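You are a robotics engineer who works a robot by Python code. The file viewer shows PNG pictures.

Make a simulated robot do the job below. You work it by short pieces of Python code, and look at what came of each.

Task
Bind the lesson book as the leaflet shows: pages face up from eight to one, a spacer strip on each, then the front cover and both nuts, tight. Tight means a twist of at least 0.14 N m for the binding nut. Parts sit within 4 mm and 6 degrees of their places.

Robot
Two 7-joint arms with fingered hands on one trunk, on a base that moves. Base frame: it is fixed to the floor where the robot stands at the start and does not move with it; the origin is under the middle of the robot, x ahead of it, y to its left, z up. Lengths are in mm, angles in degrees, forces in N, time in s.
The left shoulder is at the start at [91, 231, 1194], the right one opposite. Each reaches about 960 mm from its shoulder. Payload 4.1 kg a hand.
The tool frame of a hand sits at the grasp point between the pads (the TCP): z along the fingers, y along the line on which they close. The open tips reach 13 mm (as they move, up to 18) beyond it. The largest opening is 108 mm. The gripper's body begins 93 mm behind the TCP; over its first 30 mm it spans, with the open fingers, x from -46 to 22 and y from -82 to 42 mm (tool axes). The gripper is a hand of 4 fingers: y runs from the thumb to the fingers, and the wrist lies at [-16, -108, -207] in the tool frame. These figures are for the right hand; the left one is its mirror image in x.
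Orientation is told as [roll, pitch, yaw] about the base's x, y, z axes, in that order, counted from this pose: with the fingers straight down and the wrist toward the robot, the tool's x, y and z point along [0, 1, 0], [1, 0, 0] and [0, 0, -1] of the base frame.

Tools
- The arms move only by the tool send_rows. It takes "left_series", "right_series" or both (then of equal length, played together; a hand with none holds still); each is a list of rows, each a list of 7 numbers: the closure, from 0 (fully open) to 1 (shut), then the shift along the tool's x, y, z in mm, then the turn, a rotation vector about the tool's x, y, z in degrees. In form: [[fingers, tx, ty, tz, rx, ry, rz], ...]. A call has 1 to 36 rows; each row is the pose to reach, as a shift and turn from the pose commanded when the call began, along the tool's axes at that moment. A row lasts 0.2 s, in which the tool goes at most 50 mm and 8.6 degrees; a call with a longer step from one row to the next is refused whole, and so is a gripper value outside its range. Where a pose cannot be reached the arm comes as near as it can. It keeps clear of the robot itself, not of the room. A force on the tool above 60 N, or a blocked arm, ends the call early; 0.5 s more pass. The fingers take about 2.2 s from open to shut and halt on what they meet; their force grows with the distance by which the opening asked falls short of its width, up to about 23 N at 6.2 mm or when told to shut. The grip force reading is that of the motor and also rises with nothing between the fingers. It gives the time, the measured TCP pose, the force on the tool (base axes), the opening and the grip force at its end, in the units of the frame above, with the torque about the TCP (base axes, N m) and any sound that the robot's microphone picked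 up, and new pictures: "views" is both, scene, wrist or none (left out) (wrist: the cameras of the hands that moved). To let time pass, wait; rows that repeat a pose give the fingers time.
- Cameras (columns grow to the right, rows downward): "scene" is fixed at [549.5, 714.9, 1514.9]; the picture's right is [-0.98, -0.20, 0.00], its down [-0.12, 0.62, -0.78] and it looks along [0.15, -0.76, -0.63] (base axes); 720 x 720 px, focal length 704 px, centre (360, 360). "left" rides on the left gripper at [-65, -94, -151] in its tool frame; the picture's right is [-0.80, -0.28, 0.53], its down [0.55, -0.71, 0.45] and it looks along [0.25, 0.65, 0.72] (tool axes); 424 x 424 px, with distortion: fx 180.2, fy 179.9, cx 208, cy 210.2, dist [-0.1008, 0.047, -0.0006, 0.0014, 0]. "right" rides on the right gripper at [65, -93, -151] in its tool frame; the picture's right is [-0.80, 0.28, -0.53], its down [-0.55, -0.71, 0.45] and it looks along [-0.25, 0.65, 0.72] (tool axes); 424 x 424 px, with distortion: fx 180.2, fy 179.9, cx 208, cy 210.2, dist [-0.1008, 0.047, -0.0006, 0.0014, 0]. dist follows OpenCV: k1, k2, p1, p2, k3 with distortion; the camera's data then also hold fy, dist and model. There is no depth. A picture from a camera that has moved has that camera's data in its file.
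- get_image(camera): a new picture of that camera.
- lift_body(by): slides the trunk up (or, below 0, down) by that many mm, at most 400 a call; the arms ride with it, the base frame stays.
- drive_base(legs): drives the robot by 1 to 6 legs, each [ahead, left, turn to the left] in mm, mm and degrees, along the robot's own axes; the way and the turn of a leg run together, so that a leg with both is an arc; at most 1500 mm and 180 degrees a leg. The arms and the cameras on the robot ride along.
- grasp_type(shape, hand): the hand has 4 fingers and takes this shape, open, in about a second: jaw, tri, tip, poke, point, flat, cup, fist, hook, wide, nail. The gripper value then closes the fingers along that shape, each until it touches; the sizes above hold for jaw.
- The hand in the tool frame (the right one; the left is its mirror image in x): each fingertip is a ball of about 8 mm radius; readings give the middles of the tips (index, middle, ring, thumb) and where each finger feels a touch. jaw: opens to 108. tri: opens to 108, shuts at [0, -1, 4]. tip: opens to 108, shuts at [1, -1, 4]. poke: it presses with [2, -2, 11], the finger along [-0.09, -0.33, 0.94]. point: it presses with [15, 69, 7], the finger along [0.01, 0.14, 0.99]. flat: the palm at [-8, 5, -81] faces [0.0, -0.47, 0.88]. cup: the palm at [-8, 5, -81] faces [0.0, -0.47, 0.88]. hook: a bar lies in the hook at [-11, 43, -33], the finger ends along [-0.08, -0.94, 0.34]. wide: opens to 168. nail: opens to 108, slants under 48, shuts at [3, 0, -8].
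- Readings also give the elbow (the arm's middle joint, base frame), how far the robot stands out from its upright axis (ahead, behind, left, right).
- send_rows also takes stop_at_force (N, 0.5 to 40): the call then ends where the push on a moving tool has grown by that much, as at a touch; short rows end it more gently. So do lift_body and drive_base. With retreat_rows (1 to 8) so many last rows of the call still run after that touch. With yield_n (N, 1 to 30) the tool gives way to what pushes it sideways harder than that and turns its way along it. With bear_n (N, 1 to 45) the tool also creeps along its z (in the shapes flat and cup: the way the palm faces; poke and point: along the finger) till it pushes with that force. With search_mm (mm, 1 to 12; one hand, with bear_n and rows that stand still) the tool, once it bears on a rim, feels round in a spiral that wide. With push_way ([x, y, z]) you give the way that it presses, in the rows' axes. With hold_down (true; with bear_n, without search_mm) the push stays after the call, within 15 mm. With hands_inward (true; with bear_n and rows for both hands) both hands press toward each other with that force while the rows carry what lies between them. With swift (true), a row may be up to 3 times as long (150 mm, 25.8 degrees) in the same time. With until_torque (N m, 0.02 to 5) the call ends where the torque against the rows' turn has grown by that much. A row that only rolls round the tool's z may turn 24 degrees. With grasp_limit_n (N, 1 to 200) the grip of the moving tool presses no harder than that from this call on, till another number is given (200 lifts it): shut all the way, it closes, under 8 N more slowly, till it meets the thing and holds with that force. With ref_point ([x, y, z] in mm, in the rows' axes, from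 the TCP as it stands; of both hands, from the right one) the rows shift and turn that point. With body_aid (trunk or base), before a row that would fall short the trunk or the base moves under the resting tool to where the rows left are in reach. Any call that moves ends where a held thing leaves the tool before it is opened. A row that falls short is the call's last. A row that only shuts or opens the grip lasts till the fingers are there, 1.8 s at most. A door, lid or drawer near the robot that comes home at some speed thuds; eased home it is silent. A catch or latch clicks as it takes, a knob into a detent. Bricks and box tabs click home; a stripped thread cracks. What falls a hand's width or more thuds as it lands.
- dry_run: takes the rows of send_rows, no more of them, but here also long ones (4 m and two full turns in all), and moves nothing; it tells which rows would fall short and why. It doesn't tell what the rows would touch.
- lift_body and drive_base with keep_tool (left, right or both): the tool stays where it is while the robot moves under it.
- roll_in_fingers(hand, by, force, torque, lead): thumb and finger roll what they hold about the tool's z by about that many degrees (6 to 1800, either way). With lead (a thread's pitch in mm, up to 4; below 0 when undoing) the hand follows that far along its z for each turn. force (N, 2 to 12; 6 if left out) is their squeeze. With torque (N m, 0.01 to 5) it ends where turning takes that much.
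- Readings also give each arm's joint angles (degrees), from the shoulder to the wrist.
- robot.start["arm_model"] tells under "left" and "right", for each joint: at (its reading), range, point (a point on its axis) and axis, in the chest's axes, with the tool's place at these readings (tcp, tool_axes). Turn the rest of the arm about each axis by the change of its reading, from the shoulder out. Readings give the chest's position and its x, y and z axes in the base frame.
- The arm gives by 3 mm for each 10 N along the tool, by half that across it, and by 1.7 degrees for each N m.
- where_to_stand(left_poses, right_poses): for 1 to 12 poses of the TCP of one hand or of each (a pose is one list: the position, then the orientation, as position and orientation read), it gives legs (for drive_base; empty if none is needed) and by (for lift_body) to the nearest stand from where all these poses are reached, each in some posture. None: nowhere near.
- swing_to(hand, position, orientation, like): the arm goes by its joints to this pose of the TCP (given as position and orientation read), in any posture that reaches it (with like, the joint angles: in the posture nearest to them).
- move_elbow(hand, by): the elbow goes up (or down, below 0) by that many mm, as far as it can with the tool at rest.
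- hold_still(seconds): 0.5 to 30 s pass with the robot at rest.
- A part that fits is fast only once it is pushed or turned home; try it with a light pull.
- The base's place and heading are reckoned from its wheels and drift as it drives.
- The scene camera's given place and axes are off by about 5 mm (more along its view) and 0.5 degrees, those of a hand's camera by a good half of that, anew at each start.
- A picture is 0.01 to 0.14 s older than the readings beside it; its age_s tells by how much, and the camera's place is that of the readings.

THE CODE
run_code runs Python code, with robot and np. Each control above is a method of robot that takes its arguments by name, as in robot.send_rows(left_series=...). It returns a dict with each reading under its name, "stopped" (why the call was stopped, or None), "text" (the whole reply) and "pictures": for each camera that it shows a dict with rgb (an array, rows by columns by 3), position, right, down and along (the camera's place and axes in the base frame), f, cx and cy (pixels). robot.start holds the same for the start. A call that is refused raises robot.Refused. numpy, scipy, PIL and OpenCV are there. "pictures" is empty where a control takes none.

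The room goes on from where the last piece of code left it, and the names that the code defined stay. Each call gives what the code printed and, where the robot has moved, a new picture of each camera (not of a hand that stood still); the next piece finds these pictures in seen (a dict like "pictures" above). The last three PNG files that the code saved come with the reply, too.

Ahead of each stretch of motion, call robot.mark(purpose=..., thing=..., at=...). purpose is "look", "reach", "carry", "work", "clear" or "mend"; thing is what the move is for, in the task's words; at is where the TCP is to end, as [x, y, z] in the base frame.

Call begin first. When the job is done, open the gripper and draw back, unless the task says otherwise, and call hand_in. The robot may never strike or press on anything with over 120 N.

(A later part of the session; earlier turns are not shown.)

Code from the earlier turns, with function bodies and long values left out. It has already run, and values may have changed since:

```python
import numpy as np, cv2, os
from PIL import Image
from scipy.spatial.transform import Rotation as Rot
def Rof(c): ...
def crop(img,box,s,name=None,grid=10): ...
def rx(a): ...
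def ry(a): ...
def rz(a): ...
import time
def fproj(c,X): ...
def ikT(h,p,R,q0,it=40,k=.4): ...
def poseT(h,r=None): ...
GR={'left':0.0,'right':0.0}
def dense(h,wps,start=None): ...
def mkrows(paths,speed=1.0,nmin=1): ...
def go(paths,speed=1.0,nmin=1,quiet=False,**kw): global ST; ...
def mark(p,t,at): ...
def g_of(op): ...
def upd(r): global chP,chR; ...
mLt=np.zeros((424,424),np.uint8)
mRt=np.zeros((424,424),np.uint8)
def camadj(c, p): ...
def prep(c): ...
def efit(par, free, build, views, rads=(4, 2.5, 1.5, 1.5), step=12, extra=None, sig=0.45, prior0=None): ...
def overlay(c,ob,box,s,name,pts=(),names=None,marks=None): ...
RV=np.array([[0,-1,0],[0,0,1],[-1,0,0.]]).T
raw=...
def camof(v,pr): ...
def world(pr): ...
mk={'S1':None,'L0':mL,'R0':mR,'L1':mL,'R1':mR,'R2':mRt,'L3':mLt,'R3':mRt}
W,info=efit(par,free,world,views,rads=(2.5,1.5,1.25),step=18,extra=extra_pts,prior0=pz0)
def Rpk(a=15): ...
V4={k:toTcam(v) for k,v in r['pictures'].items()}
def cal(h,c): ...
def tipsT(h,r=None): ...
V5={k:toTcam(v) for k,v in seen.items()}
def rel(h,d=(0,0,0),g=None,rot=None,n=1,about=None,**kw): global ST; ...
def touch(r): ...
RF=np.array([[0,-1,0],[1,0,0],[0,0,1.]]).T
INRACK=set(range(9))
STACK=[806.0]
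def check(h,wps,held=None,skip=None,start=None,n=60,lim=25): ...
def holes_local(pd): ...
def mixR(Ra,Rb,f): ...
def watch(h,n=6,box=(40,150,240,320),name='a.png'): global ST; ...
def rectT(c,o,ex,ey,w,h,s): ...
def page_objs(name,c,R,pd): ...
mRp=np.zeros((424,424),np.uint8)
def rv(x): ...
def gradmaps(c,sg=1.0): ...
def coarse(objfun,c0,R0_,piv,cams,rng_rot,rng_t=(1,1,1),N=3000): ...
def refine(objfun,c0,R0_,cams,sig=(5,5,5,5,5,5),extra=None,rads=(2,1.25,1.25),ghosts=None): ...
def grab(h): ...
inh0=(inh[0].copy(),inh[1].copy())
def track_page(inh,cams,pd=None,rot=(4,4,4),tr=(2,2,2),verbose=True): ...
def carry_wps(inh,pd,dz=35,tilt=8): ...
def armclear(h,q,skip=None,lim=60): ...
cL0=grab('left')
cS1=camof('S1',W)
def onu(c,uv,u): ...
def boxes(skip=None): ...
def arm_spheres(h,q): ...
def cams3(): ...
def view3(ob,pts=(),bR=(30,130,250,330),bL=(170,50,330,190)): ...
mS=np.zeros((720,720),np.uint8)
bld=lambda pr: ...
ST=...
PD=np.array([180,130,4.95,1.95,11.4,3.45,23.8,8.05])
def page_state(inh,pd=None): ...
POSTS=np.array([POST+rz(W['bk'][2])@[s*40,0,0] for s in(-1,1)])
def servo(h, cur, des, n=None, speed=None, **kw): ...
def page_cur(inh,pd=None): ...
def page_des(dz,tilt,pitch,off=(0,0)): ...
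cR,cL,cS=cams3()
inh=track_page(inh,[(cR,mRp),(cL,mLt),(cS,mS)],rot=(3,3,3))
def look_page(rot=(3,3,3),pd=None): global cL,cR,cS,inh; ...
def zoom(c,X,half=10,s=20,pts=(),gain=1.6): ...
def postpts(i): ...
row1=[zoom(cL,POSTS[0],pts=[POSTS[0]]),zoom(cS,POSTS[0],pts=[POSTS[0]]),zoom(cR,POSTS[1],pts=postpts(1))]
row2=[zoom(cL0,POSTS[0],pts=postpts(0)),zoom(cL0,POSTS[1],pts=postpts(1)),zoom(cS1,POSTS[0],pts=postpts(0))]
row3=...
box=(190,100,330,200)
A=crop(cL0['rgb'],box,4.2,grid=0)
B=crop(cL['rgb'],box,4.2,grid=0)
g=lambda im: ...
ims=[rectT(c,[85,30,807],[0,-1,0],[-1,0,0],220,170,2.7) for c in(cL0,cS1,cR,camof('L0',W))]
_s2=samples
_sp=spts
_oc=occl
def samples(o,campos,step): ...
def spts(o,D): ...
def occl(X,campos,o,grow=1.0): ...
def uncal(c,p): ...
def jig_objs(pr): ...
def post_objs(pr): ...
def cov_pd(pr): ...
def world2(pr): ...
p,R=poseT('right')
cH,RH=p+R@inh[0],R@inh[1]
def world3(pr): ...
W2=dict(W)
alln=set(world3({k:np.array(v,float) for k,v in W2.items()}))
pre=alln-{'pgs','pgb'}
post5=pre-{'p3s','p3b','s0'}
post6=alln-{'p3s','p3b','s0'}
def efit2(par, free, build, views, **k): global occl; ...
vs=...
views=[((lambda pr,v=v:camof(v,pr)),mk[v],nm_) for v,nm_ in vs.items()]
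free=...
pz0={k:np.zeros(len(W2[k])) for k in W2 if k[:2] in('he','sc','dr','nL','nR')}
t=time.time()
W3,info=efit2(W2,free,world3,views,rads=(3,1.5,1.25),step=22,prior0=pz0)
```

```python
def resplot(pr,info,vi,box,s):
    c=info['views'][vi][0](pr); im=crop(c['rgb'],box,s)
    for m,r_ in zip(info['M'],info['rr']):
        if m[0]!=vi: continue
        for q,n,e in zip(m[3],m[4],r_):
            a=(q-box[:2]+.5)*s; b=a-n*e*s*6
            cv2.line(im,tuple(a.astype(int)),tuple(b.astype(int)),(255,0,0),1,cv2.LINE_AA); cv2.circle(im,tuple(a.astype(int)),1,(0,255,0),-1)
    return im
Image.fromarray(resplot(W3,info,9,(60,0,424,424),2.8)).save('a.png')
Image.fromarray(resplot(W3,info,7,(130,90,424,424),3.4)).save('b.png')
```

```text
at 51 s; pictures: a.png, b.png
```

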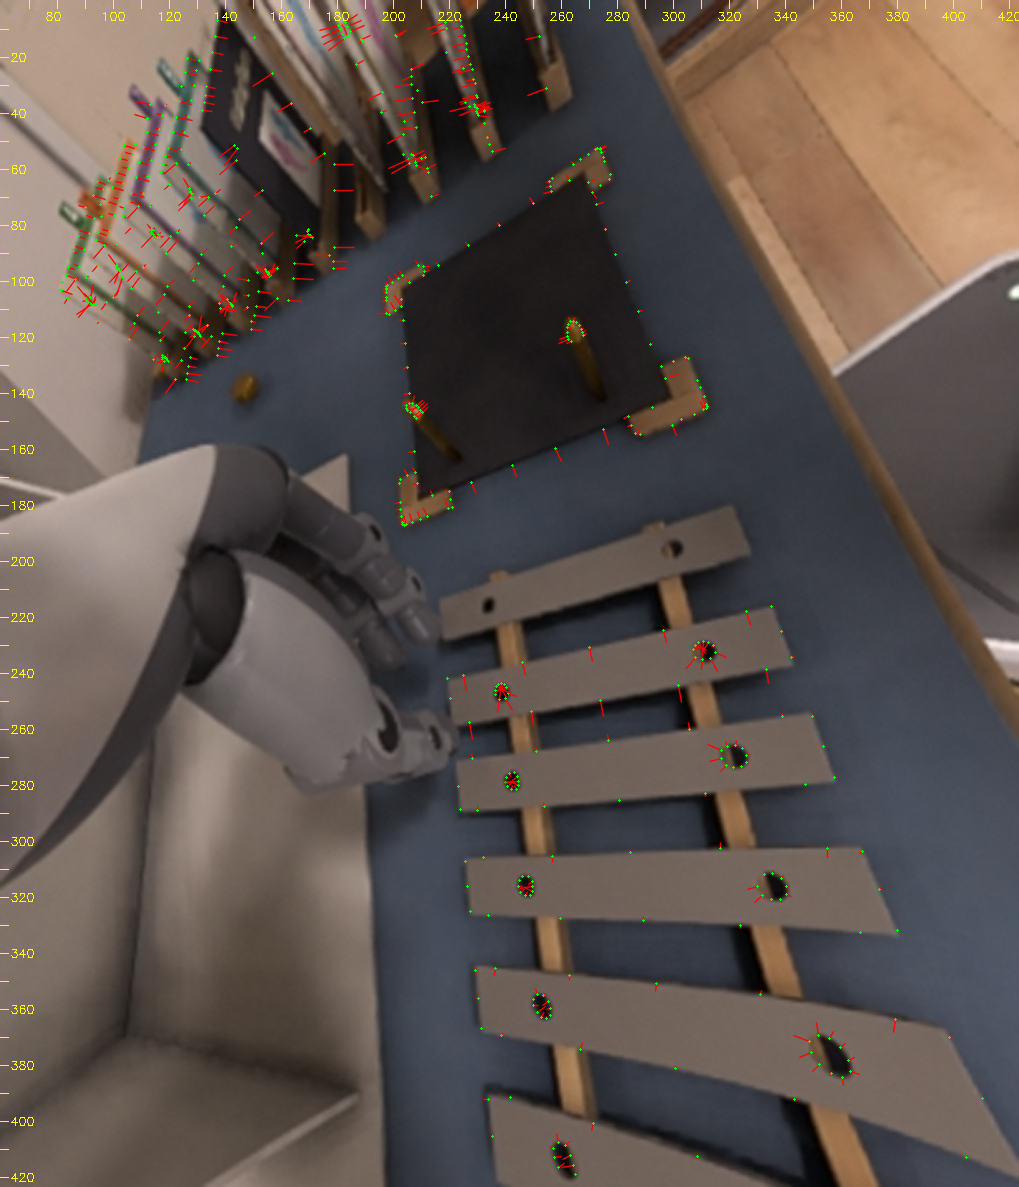

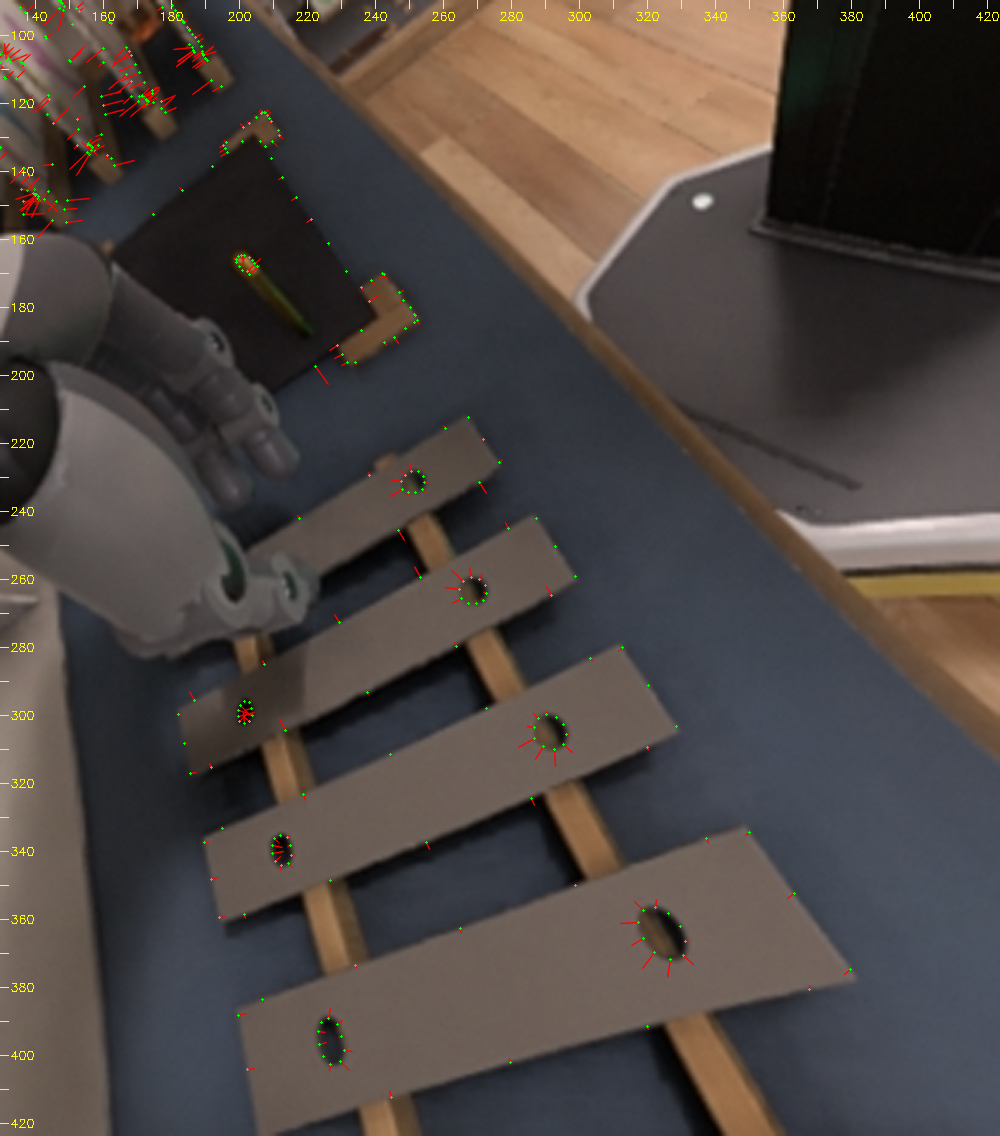

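```python
def holepic(c,X,ex,ey,half=7,s=20):
    im=rectT(c,np.array(X)-half*np.array(ex)-half*np.array(ey),ex,ey,2*half,2*half,s)
    im=np.clip(255*(im/255.)**.75,0,255).astype(np.uint8).copy()
    for r_ in(3,3.5,4): cv2.circle(im,(half*s,half*s),int(r_*s),(255,0,0),1,cv2.LINE_AA)
    return im
rows=[]
for sg in(-1,1):
    ims=[]
    for v,i in(('L4',3),('L4',2),('L5',4),('L3',3)):
        u,vv,a=W3['s%d'%i]; ims.append(holepic(camof(v,W3),[u+sg*40,vv,W3['zt'][0]+W3['sd'][4]],[1,0,0],[0,-1,0]))
    rows.append(np.hstack(ims))
c3,R3_=cH+RH@W3['x'][:3],RH@rv(W3['x'][3:])
rows.append(np.hstack([holepic(camof(v,W3),c3+R3_@[-78.6,sg*40,1.95],R3_[:,1],R3_[:,0]) for v,sg in(('L6',-1),('S6',-1),('L6',1),('R6',1))]))
Image.fromarray(np.vstack(rows)).save('a.png')
```

```text
at 51 s; pictures: a.png
```

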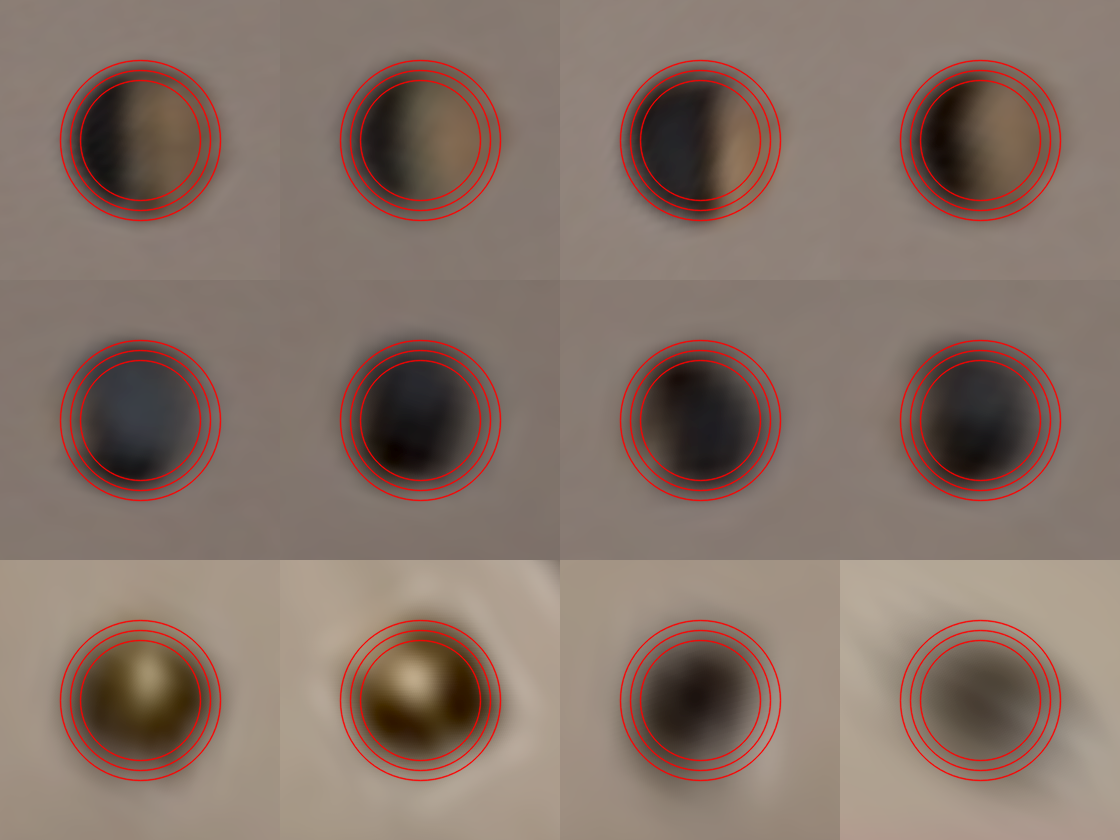

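```python
_po=page_objs
def page_objs(name,c,R,pd):
    o=_po(name,c,R,pd); s=o[name+'s']; s['circ']=[((cc[0],cc[1],0.),r_) for cc,r_ in s['circ']]; return o
_w=world
def world(pr):
    ob=_w(pr)
    for i in range(8): ob['s%d'%i]['circ']=[]
    return ob
rackn={k for k in alln if k[0]=='p' and k[1].isdigit()}
def ghosted(nm_): return nm_-rackn
vs2=dict(vs)
for v in('L3','L4','L5','L6'): vs2[v]=vs[v]-rackn
for v in('L5','L6','R6'): vs2[v]=vs2[v]-{'s1'}
views=[((lambda pr,v=v:camof(v,pr)),mk[v],nm_) for v,nm_ in vs2.items()]
W3['ptz']=np.array([858.]);W3['pr']=np.array([3.0])
pz0.update(pz=[0.],bd=[185,135,2.3,13.7],jg=[.5,12,32,2.5],sd=[130,21,2,3.45,13])
t=time.time(); W4,info=efit2(W3,free,world3,views,rads=(1.5,1.25,1.25),step=22,prior0=pz0); print(time.time()-t,info['stat'])
np.set_printoptions(precision=2)
for k in free:
    if k[0]!='n' and not k[1].isdigit(): print(k,W4[k],info['sd'][k])
np.set_printoptions(precision=1)
po=post_objs(W4)
def zp(v,i): 
    c=camof(v,W4); o=po['post%d'%i]; return zoom(c,o['c'],pts=list(spts(o,samples(o,c['position'],5))),s=15)
Image.fromarray(np.vstack([np.hstack([zp(*a) for a in row]) for row in([('L5',0),('L5',1),('S1',0),('S1',1)],[('L4',0),('L3',0),('R0',0),('R0',1)],[('L6',0),('S6',0),('R6',1),('L1',1)])])).save('a.png')
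```

```text
49.35267972946167 [(0, 718, 0.23), (1, 468, 0.2), (2, 450, 0.19), (3, 265, 0.19), (4, 502, 0.21), (5, 129, 0.13), (6, 309, 0.23), (7, 117, 0.18), (8, 283, 0.25), (9, 176, 0.15), (10, 184, 0.16), (11, 121, 0.29), (12, 53, 0.13)]
zt [803.82] [0.36]
sd [129.62  20.94   1.18   3.45  11.86] [0.14 0.09 0.21 0.   0.21]
bk [-2.42 -0.19  0.32] [0.24 0.31 0.05]
bd [186.23 136.08   0.97  15.  ] [0.22 0.17 0.22 0.18]
pz [-1.7] [0.19]
jg [ 0.44 11.76 31.45  1.35] [0.45 0.45 0.12 0.19]
pr [2.4] [0.08]
ptz [855.34] [0.42]
Traceback (most recent call last):
  File "code53", line 21, in <module>
    if k[0]!='n' and not k[1].isdigit(): print(k,W4[k],info['sd'][k])
                         ~^^^
IndexError: string index out of range
at 51 s; pictures: none, as the robot has not moved
```

```python
for k in('x','heL','heR','sc','nL5','nL6','nR6'): print(k,W4[k],info['sd'][k])
np.set_printoptions(precision=1)
po=post_objs(W4)
def zp(v,i): 
    c=camof(v,W4); o=po['post%d'%i]; return zoom(c,o['c'],pts=list(spts(o,samples(o,c['position'],5))),s=15)
Image.fromarray(np.vstack([np.hstack([zp(*a) for a in row]) for row in([('L5',0),('L5',1),('S1',0),('S1',1)],[('L4',0),('L3',0),('R0',0),('R0',1)],[('L6',0),('S6',0),('R6',1),('L1',1)])])).save('a.png')
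c3,R3_=cH+RH@W4['x'][:3],RH@rv(W4['x'][3:]); print(c3+holes_local(PD)@R3_.T,[o['c'] for o in po.values()])
```

```text
x [-2.85 -1.47  0.21 -0.2   0.39 -0.05] [0.33 0.27 0.35 0.11 0.08 0.09]
heL [ 4.19  4.72  0.13 -0.12  0.01  0.12] [0.37 0.38 0.36 0.04 0.05 0.04]
heR [ 1.2  -0.19 -0.53 -0.01  0.12 -0.03] [0.42 0.35 0.34 0.05 0.05 0.04]
sc [-7.09 -1.03 -3.86 -0.26 -0.08 -0.27] [0.96 0.96 0.73 0.05 0.05 0.04]
nL5 [ 0.21  0.37  0.39 -0.05  0.05 -0.02] [0.21 0.21 0.17 0.04 0.04 0.04]
nL6 [ 0.25  0.42  0.27 -0.02  0.05  0.01] [0.21 0.21 0.17 0.04 0.05 0.04]
nR6 [-0.25 -0.1   0.05  0.   -0.05  0.09] [0.25 0.29 0.27 0.05 0.05 0.05]
[[-43.5   1.5 858.8]
 [ 36.3  -0.  863.1]] [array([-42.4,  -0.4, 855.3]), array([ 37.6,   0. , 855.3])]
at 51 s; pictures: a.png
```

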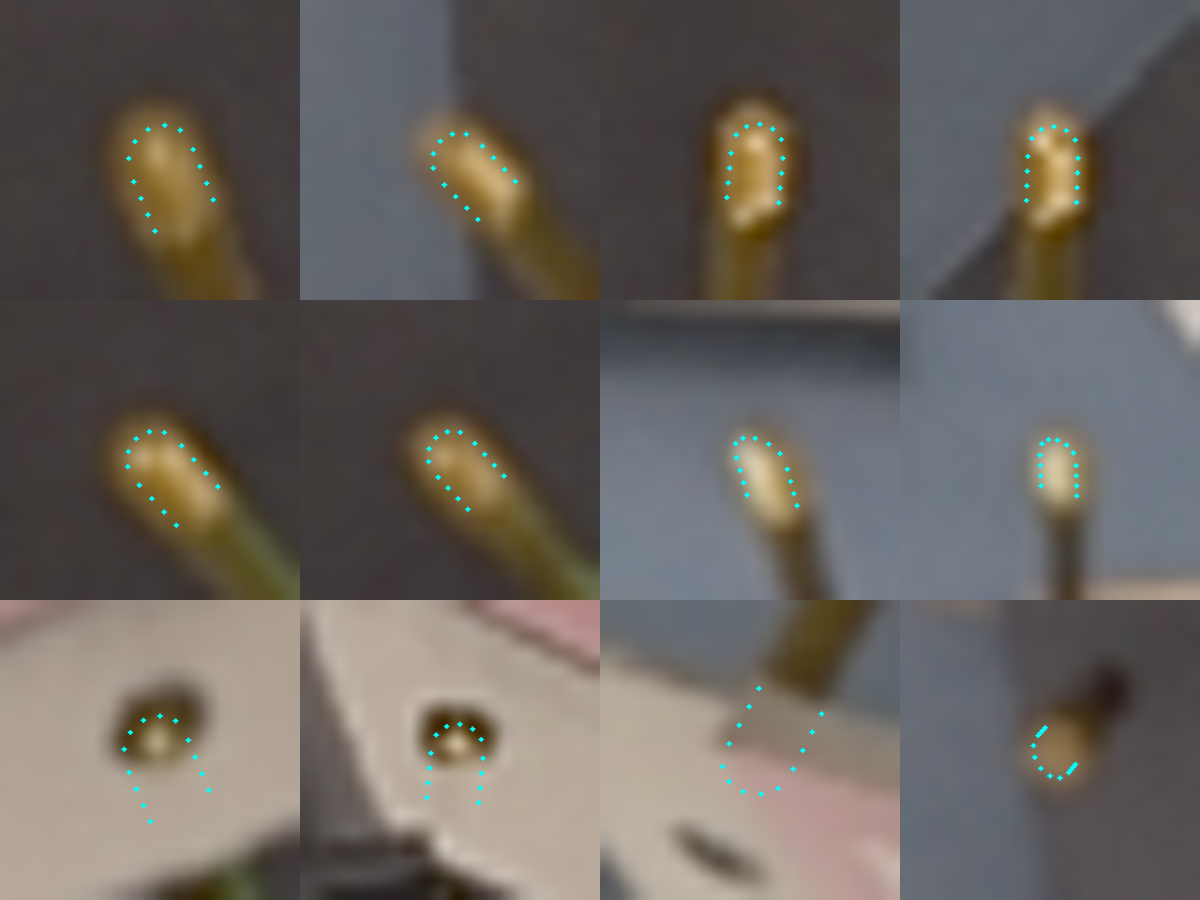

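```python
W=W4; PD[4]=12.0; PD[5]=3.55; PD[6]=23.9
BY=W['bk'][2]; YAW=0.3
POST=np.array([W['bk'][0],W['bk'][1],859.5]); POSTS=np.array([POST+rz(BY)@[s*40,0,0] for s in(-1,1)])
JIG=jig_objs(W)
def stack_ghost(): return {'stk':dict(c=np.array([-2,-78,(805+STACK[0])/2]),R=np.eye(3),h=np.array([65,90,max(.1,(STACK[0]-805)/2)]),ghost=True,grow=.5)} if STACK[0]>807 else {}
def refine2(objfun,c0,R0_,cams,sig=(4,4,4,4,4,4),extra=None,rads=(2,1.25,1.25)):
    st={**JIG,**stack_ghost()}
    def build(pr): return {**objfun(c0+R0_@pr['x'][:3],R0_@rv(pr['x'][3:])),**st}
    ex=(lambda pr:extra(c0+R0_@pr['x'][:3],R0_@rv(pr['x'][3:]))) if extra else None
    par={'x':np.zeros(6)}; fr={'x':sig}
    for i in range(len(cams)): par['c%d'%i]=np.zeros(6); fr['c%d'%i]=[.4]*3+[.07]*3 if 'dist' in cams[i][0] else [.3]*3+[.02]*3
    pr,info=efit(par,fr,build,[((lambda pr,c=c,i=i:camadj(c,pr['c%d'%i])),m,None) for i,(c,m) in enumerate(cams)],rads=rads,step=10,extra=ex,sig=.35)
    info['pr']=pr
    return c0+R0_@pr['x'][:3],R0_@rv(pr['x'][3:]),info
def track_page(inh,cams,pd=None,rot=(4,4,4),tr=(2,2,2),verbose=True):
    pd=PD if pd is None else pd
    p,R=poseT('right'); piv=p+R@[0,-1.5,3.3]; fun=lambda c,Rr:page_objs('pg',c,Rr,pd)
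    c,Rp=coarse(fun,p+R@inh[0],R@inh[1],piv,cams,rot,tr)
    ex=lambda c,Rp:np.array([((piv-c)@Rp[:,2]-pd[2]/2)/1.0])
    c,Rp,info=refine2(fun,c,Rp,cams,extra=ex)
    out=(R.T@(c-p),R.T@Rp)
    if verbose: print('turn in hand',np.degrees(Rot.from_matrix(inh0[1].T@out[1]).as_rotvec()),'grip on page',(piv-c)@Rp,info['stat'])
    return out
t=time.time(); look_page(); print(time.time()-t)
```

```text
turn in hand [2.7 4.9 8.8] grip on page [59.4 51.8  1.9] [(0, 137, 0.18), (1, 178, 0.1), (2, 93, 0.12)]
holes-posts N [-0.9  1.5 -0.8] F [-1.  -0.6  3.4] tilt 12.3 pitch -3.0 yaw -1.1
3.572474718093872
at 51 s; pictures: a.png
```

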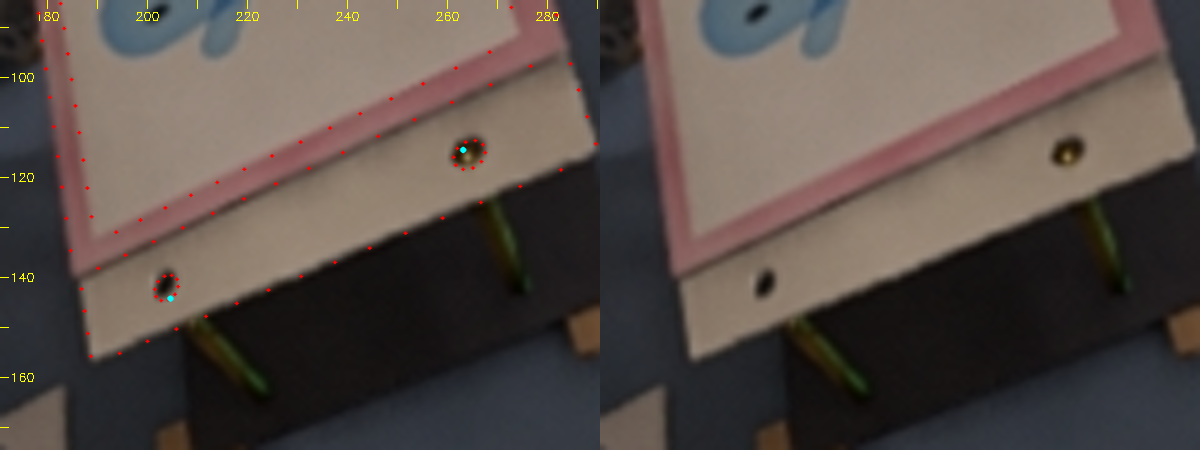

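```python
hm,Rp=page_cur(inh)
r=rel('right',(.95,-.45,-1),rot=(0,0,1.45),about=hm,n=2); upd(r); look_page(); print(armclear('right',r['right_joint angles']))
```

```text
t 52.5 stopped: None
right T [  51.6 -136.4  892.4] ori [-67.5, 73.2, -113.2] F [-0.4, 0.6, -1.3] M [-0.02, -0.03, -0.04] open 0.5 gf 10.2 q [45.2, 46.7, -56.3, 62.4, -73.0, 102.6, -107.7]
turn in hand [3.6 3.9 8.2] grip on page [59.9 51.7  2.1] [(0, 129, 0.15), (1, 186, 0.12), (2, 91, 0.1)]
holes-posts N [ 0.8 -0.9 -4.8] F [ 0.6 -0.8  0.6] tilt 13.2 pitch -3.8 yaw 0.4
{'pg4': (54, 3), 'pg5': (33, 5), 'pg6': (17, 6), 'pg7': (27, 6), 'tab5': (45, 3), 'tab7': (40, 6)}
at 53 s; pictures: scene, right, a.png
```

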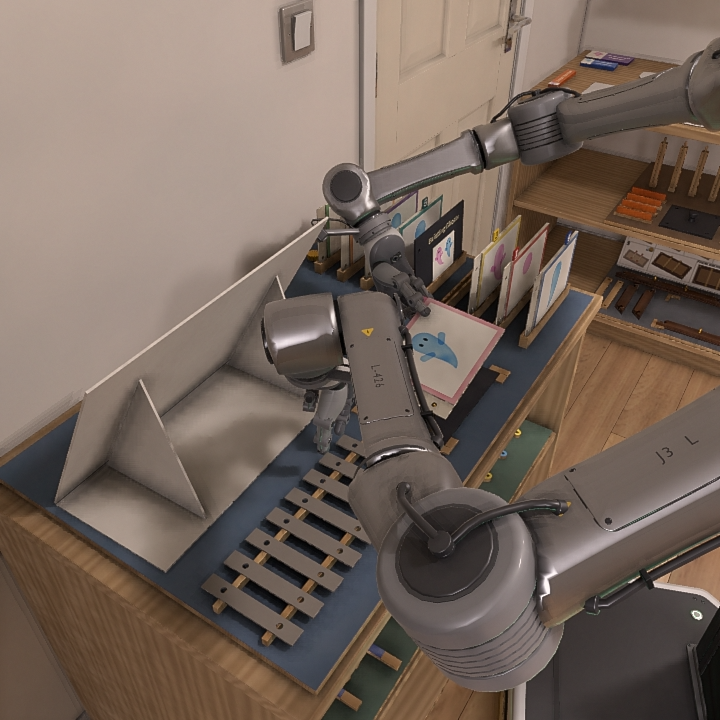

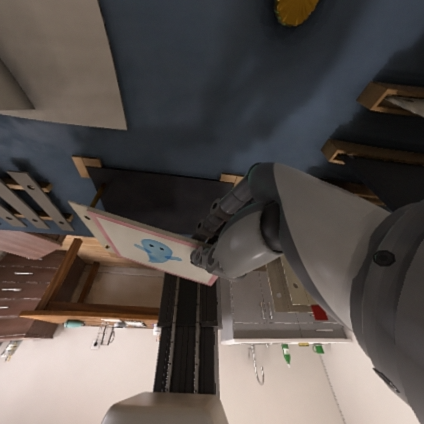

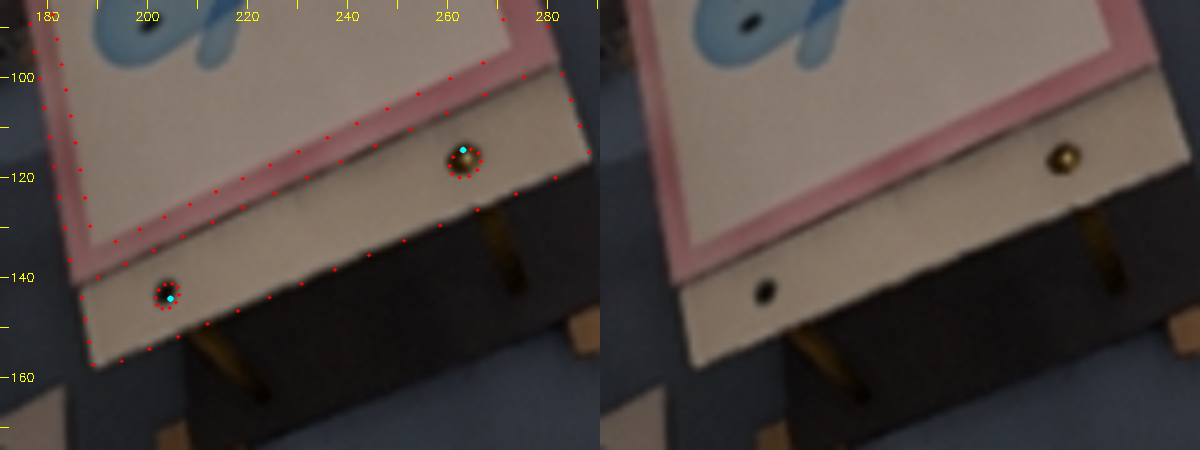

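```python
r=rel('right',(-.4,.4,-9),n=4); upd(r); look_page(rot=(5,5,3)); print(armclear('right',r['right_joint angles']))
```

```text
t 53.8 stopped: None
right T [  51.9 -135.7  882.6] ori [-67.6, 73.2, -113.3] F [0.3, 0.9, -0.4] M [-0.03, 0.0, -0.01] open 0.6 gf 10.0 q [45.0, 45.9, -56.8, 61.1, -73.5, 102.3, -108.7]
turn in hand [6.2 5.  8.2] grip on page [59.6 51.6  1.7] [(0, 126, 0.17), (1, 188, 0.08), (2, 89, 0.1)]
holes-posts N [  1.2  -0.9 -16.2] F [ 0.7  0.  -7.3] tilt 12.4 pitch -6.3 yaw 1.0
{'pg4': (47, 3), 'pg5': (25, 5), 'pg6': (8, 6), 'pg7': (20, 6), 'tab5': (40, 3), 'tab7': (37, 6)}
at 54 s; pictures: scene, right, a.png
```

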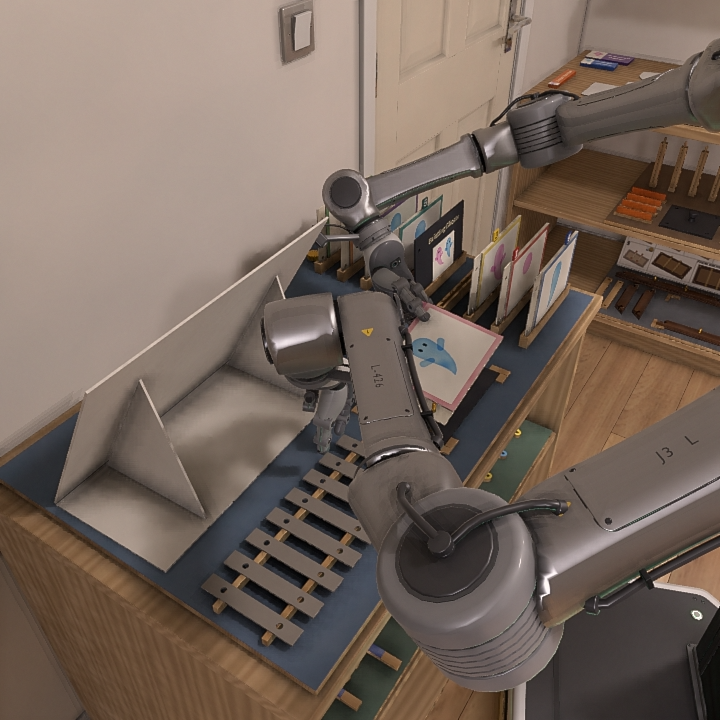

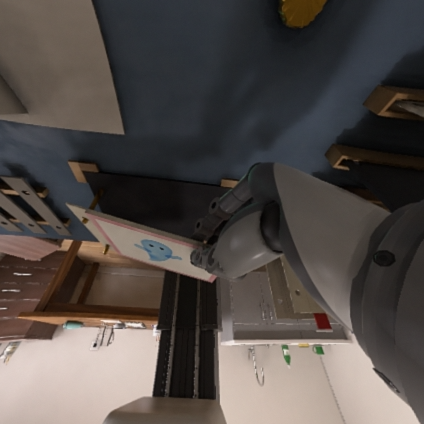

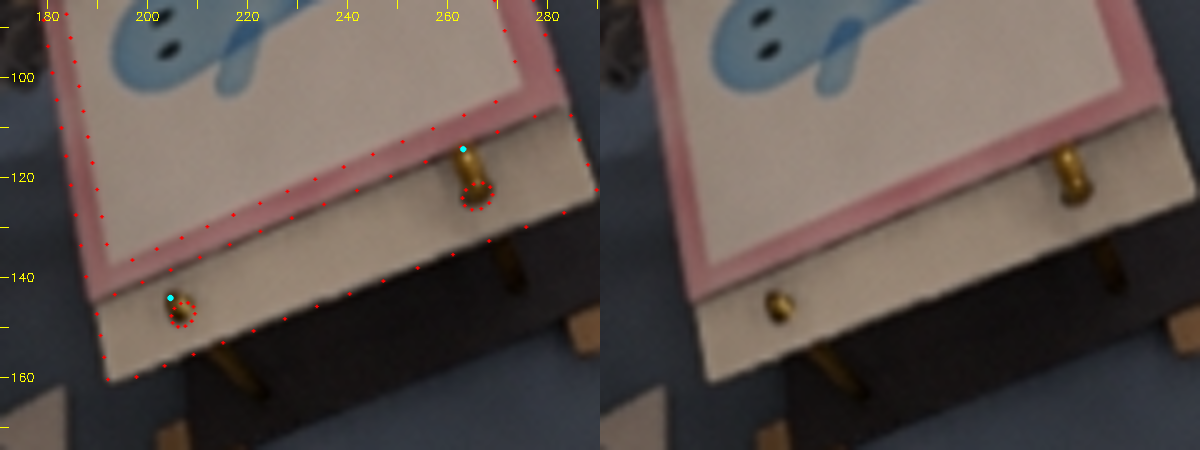

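```python
p,R=poseT('right')
Q=rv([0,-18,0])@rz(8); p2=p+[1,0,-40]; R2=Q@R; print(R2[:,2])
check('right',[(p2,R2,g_of(16))],lim=30)
q2,e,mg=ikT('right',p2,R2,ST['right_joint angles'],it=25,k=0); print(q2,armclear('right',q2))
pm,Rm=(p+p2)/2,mixR(R,R2,.6); q2,e,mg=ikT('right',pm,Rm,ST['right_joint angles'],it=25,k=0); print(q2,armclear('right',q2))
```

```text
[-0.9  0.3 -0.4]
clear: {('hand', 'table'): (14.3, np.float64(1.0), 4), ('hand', 'board'): (26.8, np.float64(0.81), 16), ('hand', 'stack'): (17.2, np.float64(1.0), 2)}
[  46.3   47.9  -59.4   69.8  -86.5   91.9 -110.1] {'pg4': (58, 4), 'pg5': (40, 5), 'pg6': (40, 6), 'pg7': (59, 6)}
[  46.1   47.3  -58.2   65.9  -80.9   96.5 -110.2] {'pg4': (59, 3), 'pg5': (37, 5), 'pg6': (30, 6), 'pg7': (43, 6), 'tab5': (58, 3), 'tab7': (60, 6)}
at 54 s; pictures: none, as the robot has not moved
```

```python
mark('carry','page 8',p2)
GR['right']=g_of(15)
r=go({'right':[(p2,R2,g_of(15))]},speed=.4,views='both'); touch(r); upd(r)
crop(r['pictures']['left']['rgb'],(150,20,330,200),5,'a.png')
```

```text
t 55.8 stopped: None
right T [  52.5 -136.2  843.3] ori [-22.9, 63.9, -63.3] F [0.0, 0.3, -0.1] M [-0.01, -0.02, 0.01] open 15.2 gf 0.0 q [46.3, 48.3, -59.5, 71.2, -86.7, 91.8, -108.9]
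   right_touch [None, [-12.4, 9.2, 2.5], None, None]
Traceback (most recent call last):
  File "code59", line 5, in <module>
    crop(r['pictures']['left']['rgb'],(150,20,330,200),5,'a.png')
         ~~~~~~~~~~~~~^^^^^^^^
KeyError: 'left'
at 56 s; pictures: scene, right
```

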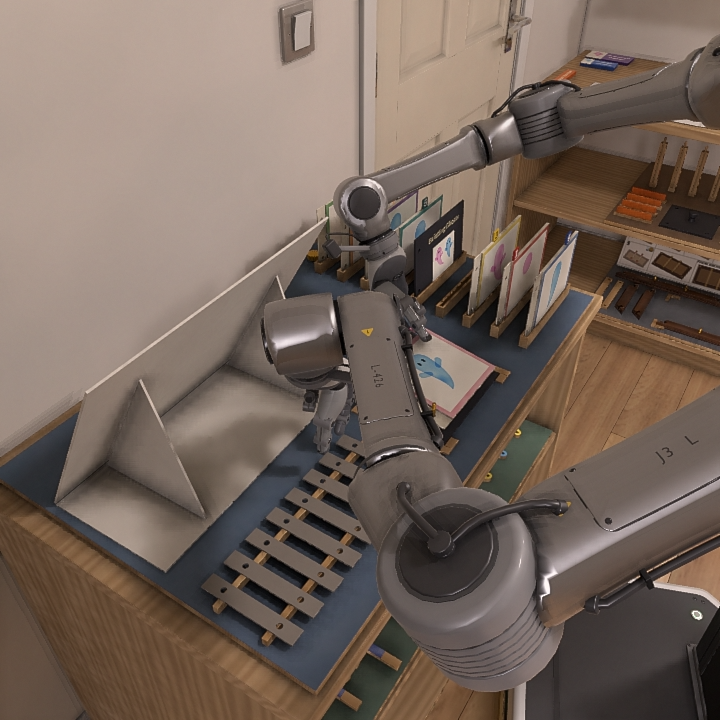

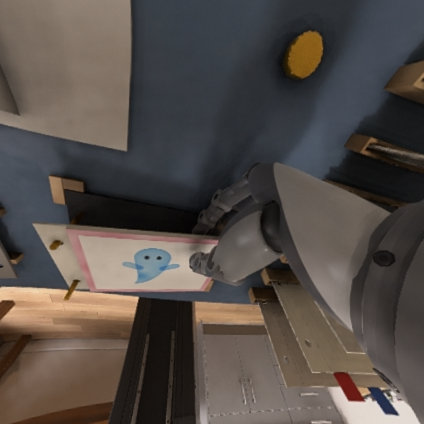

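```python
def find_page(z0,tilt=0,pitch=0,pd=None,rot=(8,8,1),tz=15,use=('R','L','S'),show_=True,masks=None):
    global cR,cL,cS
    pd=PD if pd is None else pd
    cR,cL,cS=cams3(); al={'R':(cR,mRp),'L':(cL,mLt),'S':(cS,mS)}; cams=[al[k] for k in use]
    Rp=rz(BY)@ry(pitch)@rx(-tilt)@RF; hm=np.r_[POST[:2],z0]; c=hm-Rp@holes_local(pd).mean(0); fun=lambda c,Rr:page_objs('pg',c,Rr,pd)
    c,Rp=coarse(fun,c,Rp,hm,cams,rot,(1.5,1.5,tz)); c,Rp,info=refine2(fun,c,Rp,cams)
    H=c+holes_local(pd)@Rp.T; print('holes',H[0],H[1],'tilt %.1f pitch %.1f'%(np.degrees(np.arcsin(Rp[2,0])),-np.degrees(np.arcsin(Rp[2,1]))),'corners z',[round((c+Rp@[x,y,0])[2],1) for x in(-90,90) for y in(-65,65)],info['stat'])
    if show_:
        u=fproj(cL,POST+[0,-50,-20])[0].astype(int); box=(max(0,u[0]-100),max(0,u[1]-70),u[0]+100,u[1]+90); overlay(cL,fun(c,Rp),box,5,'a.png')
    return c,Rp
c_,Rp=find_page(828,4,-8)
```

```text
holes [-41.5  -1.1 834.6] [ 37.1  -0.  849.1] tilt -5.6 pitch -10.5 corners z [np.float64(830.2), np.float64(853.9), np.float64(812.8), np.float64(836.4)] [(0, 137, 0.14), (1, 192, 0.11), (2, 81, 0.11)]
at 56 s; pictures: a.png
```

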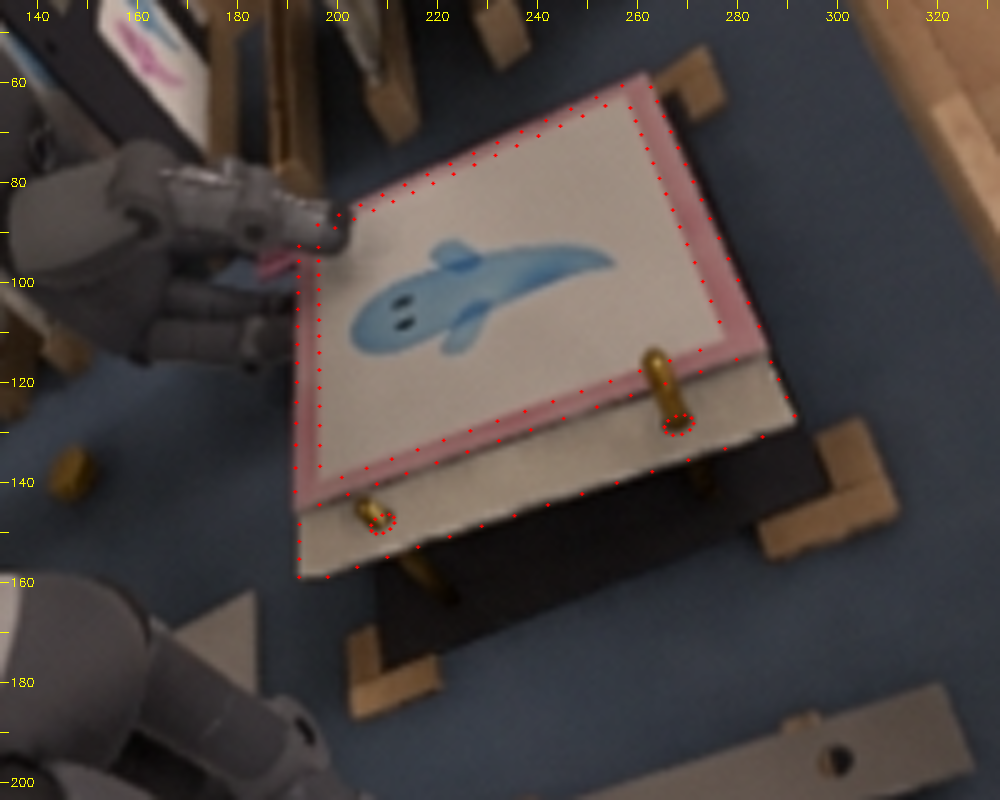

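```python
p,R=poseT('right'); p3=p+[36,-8,0]
mark('clear','page 8',p3)
r=go({'right':[(p+[18,-4,-5],R,GR['right']),(p3,R,g_of(20))]},speed=.3); touch(r); upd(r)
c_,Rp=find_page(815,-2,0,rot=(6,6,1),tz=12)
```

```text
t 57.0 stopped: None
right T [  87.7 -141.5  842.3] ori [-23.0, 63.9, -63.4] F [-0.6, 0.2, 0.4] M [0.02, 0.01, -0.03] open 20.0 gf 0.0 q [48.6, 46.8, -59.7, 63.1, -86.4, 93.3, -114.6]
   right_touch [None, [-10.9, 9.9, 4.9], None, None]
holes [-41.4  -1.7 810.8] [ 37.4   0.6 824.3] tilt 0.2 pitch -9.7 corners z [np.float64(805.6), np.float64(827.5), np.float64(806.4), np.float64(828.3)] [(0, 170, 0.14), (1, 189, 0.1), (2, 79, 0.07)]
at 57 s; pictures: scene, right, a.png
```

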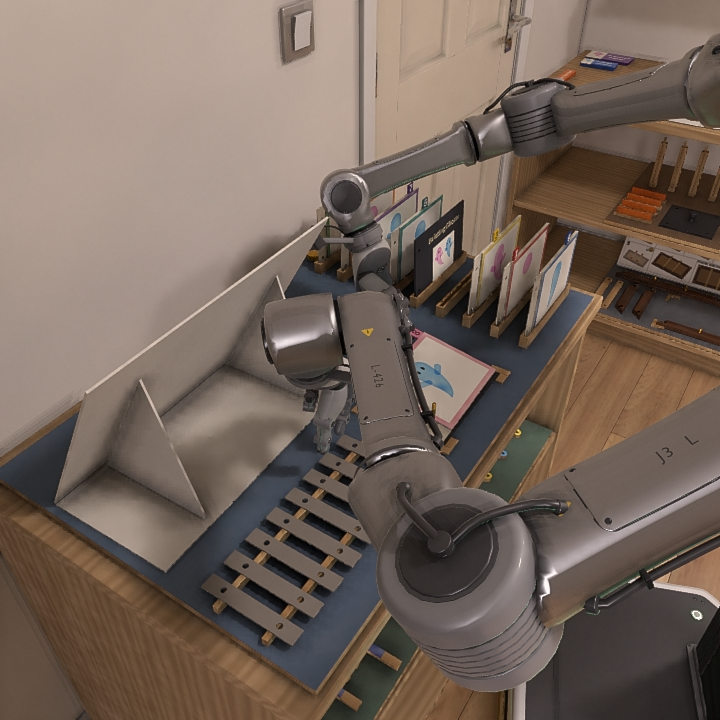

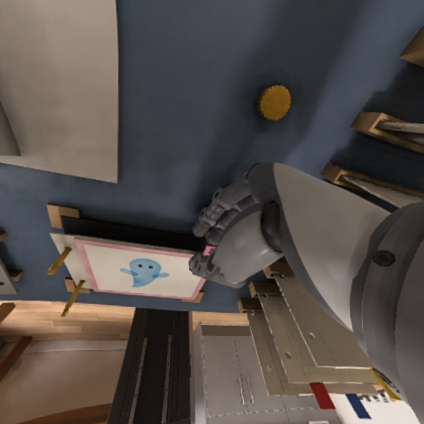

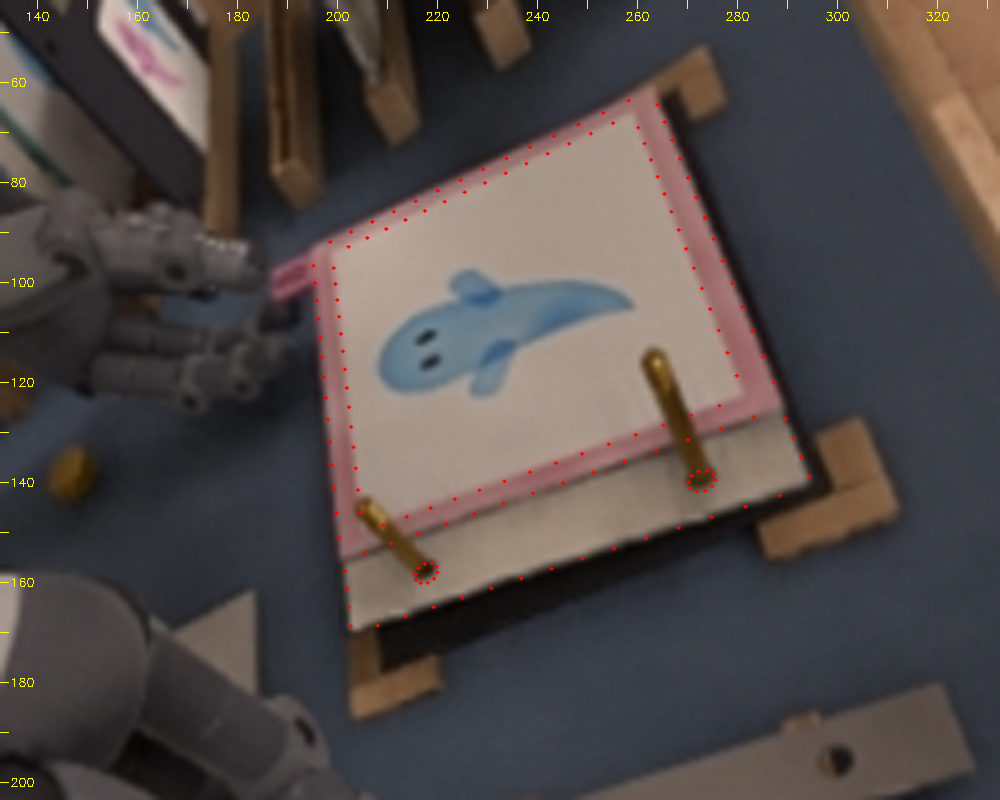

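```python
def armcheck(h,wps,n=14,skip=None,lim=30):
    q=np.array(ST[h+'_joint angles'],float); at,_,_=dense(h,wps); worst={}
    for f in np.linspace(0,1,n):
        p,R,g=at(f); q,e,mg=ikT(h,p,R,q,it=10,k=0)
        for k,v in armclear(h,q,skip,lim).items():
            if v[0]<worst.get(k,(lim,))[0]: worst[k]=(v[0],round(float(f),2),v[1])
    print('arm:',worst,'end q',q.round())
def slot_grip(i):
    u=-70+52.25*i; return np.array([u+.3,-409+.3*i,918.])
print([W['p%d'%i][0]-2.5+np.sin(np.radians(W['p%d'%i][2]))*115+.3 for i in range(9)],[slot_grip(i)[0] for i in range(9)])
def away_wps(i):
    p,R=poseT('right'); g=slot_grip(i); go_=g_of(28)
    return [(p+[18,-5,2],R,GR['right']),(p+[25,-15,75],mixR(R,Rpk(),.12),go_),(np.array([(p[0]+g[0])/2+10,-290,1015.]),mixR(R,Rpk(),.65),go_),(g+[0,-14,72],Rpk(),go_),(g+[0,-4,24],Rpk(),go_)]
wR=away_wps(6); STACK[0]=811
check('right',wR); armcheck('right',wR); print(robot.dry_run(**mkrows({'right':wR}))['text'])
```

```text
[np.float64(-70.11653443994791), np.float64(-18.098984923409297), np.float64(33.857465628358426), np.float64(86.03912272317389), np.float64(132.36933761284808), np.float64(189.56245615973108), np.float64(241.34057507272402), np.float64(293.0911038365536), np.float64(345.20456787241136)] [np.float64(-69.7), np.float64(-17.45), np.float64(34.8), np.float64(87.05), np.float64(139.3), np.float64(191.55), np.float64(243.8), np.float64(296.05), np.float64(348.3)]
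clear: {('hand', 'table'): (14.2, np.float64(0.0), 4), ('hand', 'board'): (22.3, np.float64(0.0), 16), ('hand', 'stack'): (22.1, np.float64(0.0), 1), ('hand', 'tab6'): (-7.9, np.float64(1.0), 0), ('hand', 'pg6'): (-7.5, np.float64(1.0), 1)}
arm: {} end q [  23.   92.  -44.   91.  -98.   29. -140.]
every row is in reach
right fingertips at the last pose, as now bent (base frame): [[729.0, -491.0, 941.0], [722.0, -509.0, 936.0], [685.0, -530.0, 993.0], [691.0, -488.0, 939.0]]
at 57 s; pictures: scene
```

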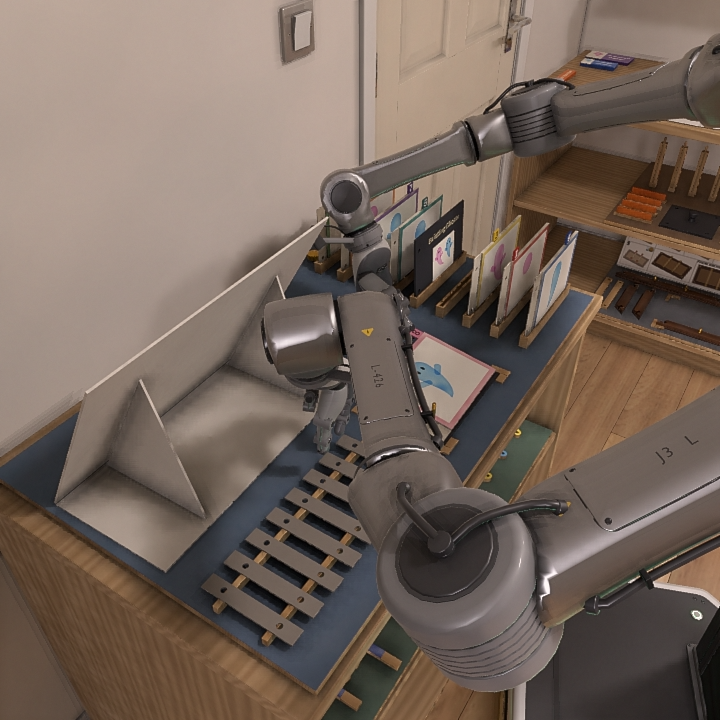

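```python
mark('reach','page 7',slot_grip(6))
r=go({'right':wR},speed=.85); touch(r); upd(r); print(r['text'].split('\n')[-1])
c_,Rp=find_page(809,0,0,rot=(6,4,1),tz=8,use=('L','S'))
def slot_fit(i,show_=True):
    pd=PD if i!=4 else PDC
    c=grab('right'); Rp=rz(YAW)@RV; c0=np.array([slot_grip(i)[0]+pd[2]/2-.3,-353.5+.3*i,803+pd[1]/2]); fun=lambda c_,R_:page_objs('pg',c_,R_,pd)
    gh={'g%d'%j:dict(c=np.array([-70+52.25*j,-353,868.]),R=np.eye(3),h=np.array([3,91,66.]),ghost=True) for j in INRACK if j!=i}
    gh['rk']=dict(c=np.array([c0[0]-2,-353,814.]),R=np.eye(3),h=np.array([9,98,12.]),ghost=True)
    c1,R1,info=refine(fun,c0,Rp,[(c,mRt)],sig=(1.5,.7,2,1.5,.3,.1),rads=(3,1.5,1.25),ghosts=gh)
    g=c1+R1@[55.5,50,pd[2]/2]; print('grip point',g,info['stat'])
    if show_: overlay(c,fun(c1,R1),(40,160,240,320),5,'b.png',pts=tipsT('right')[[0,1,3]])
    return c1,R1,g
c7,R7,g7=slot_fit(6)
```

```text
t 60.6 stopped: None
right T [ 244.2 -416.1  942.8] ori [15.2, -0.1, -21.5] F [0.0, 0.8, 0.0] M [0.0, -0.02, 0.02] open 27.5 gf 0.0 q [22.1, 92.7, -44.2, 91.5, -97.7, 27.7, -139.8]
chest axes: [[1.0, 0.0007, -0.0036], [-0.0007, 1.0, 0.0016], [0.0036, -0.0016, 1.0]]
holes [-41.3  -1.4 806.7] [ 38.6  -0.2 806.8] tilt -0.0 pitch -0.1 corners z [np.float64(805.7), np.float64(805.9), np.float64(805.6), np.float64(805.8)] [(0, 204, 0.13), (1, 87, 0.08)]
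grip point [ 241.8 -406.8  917.5] [(0, 111, 0.35)]
at 61 s; pictures: scene, right, a.png, b.png
```

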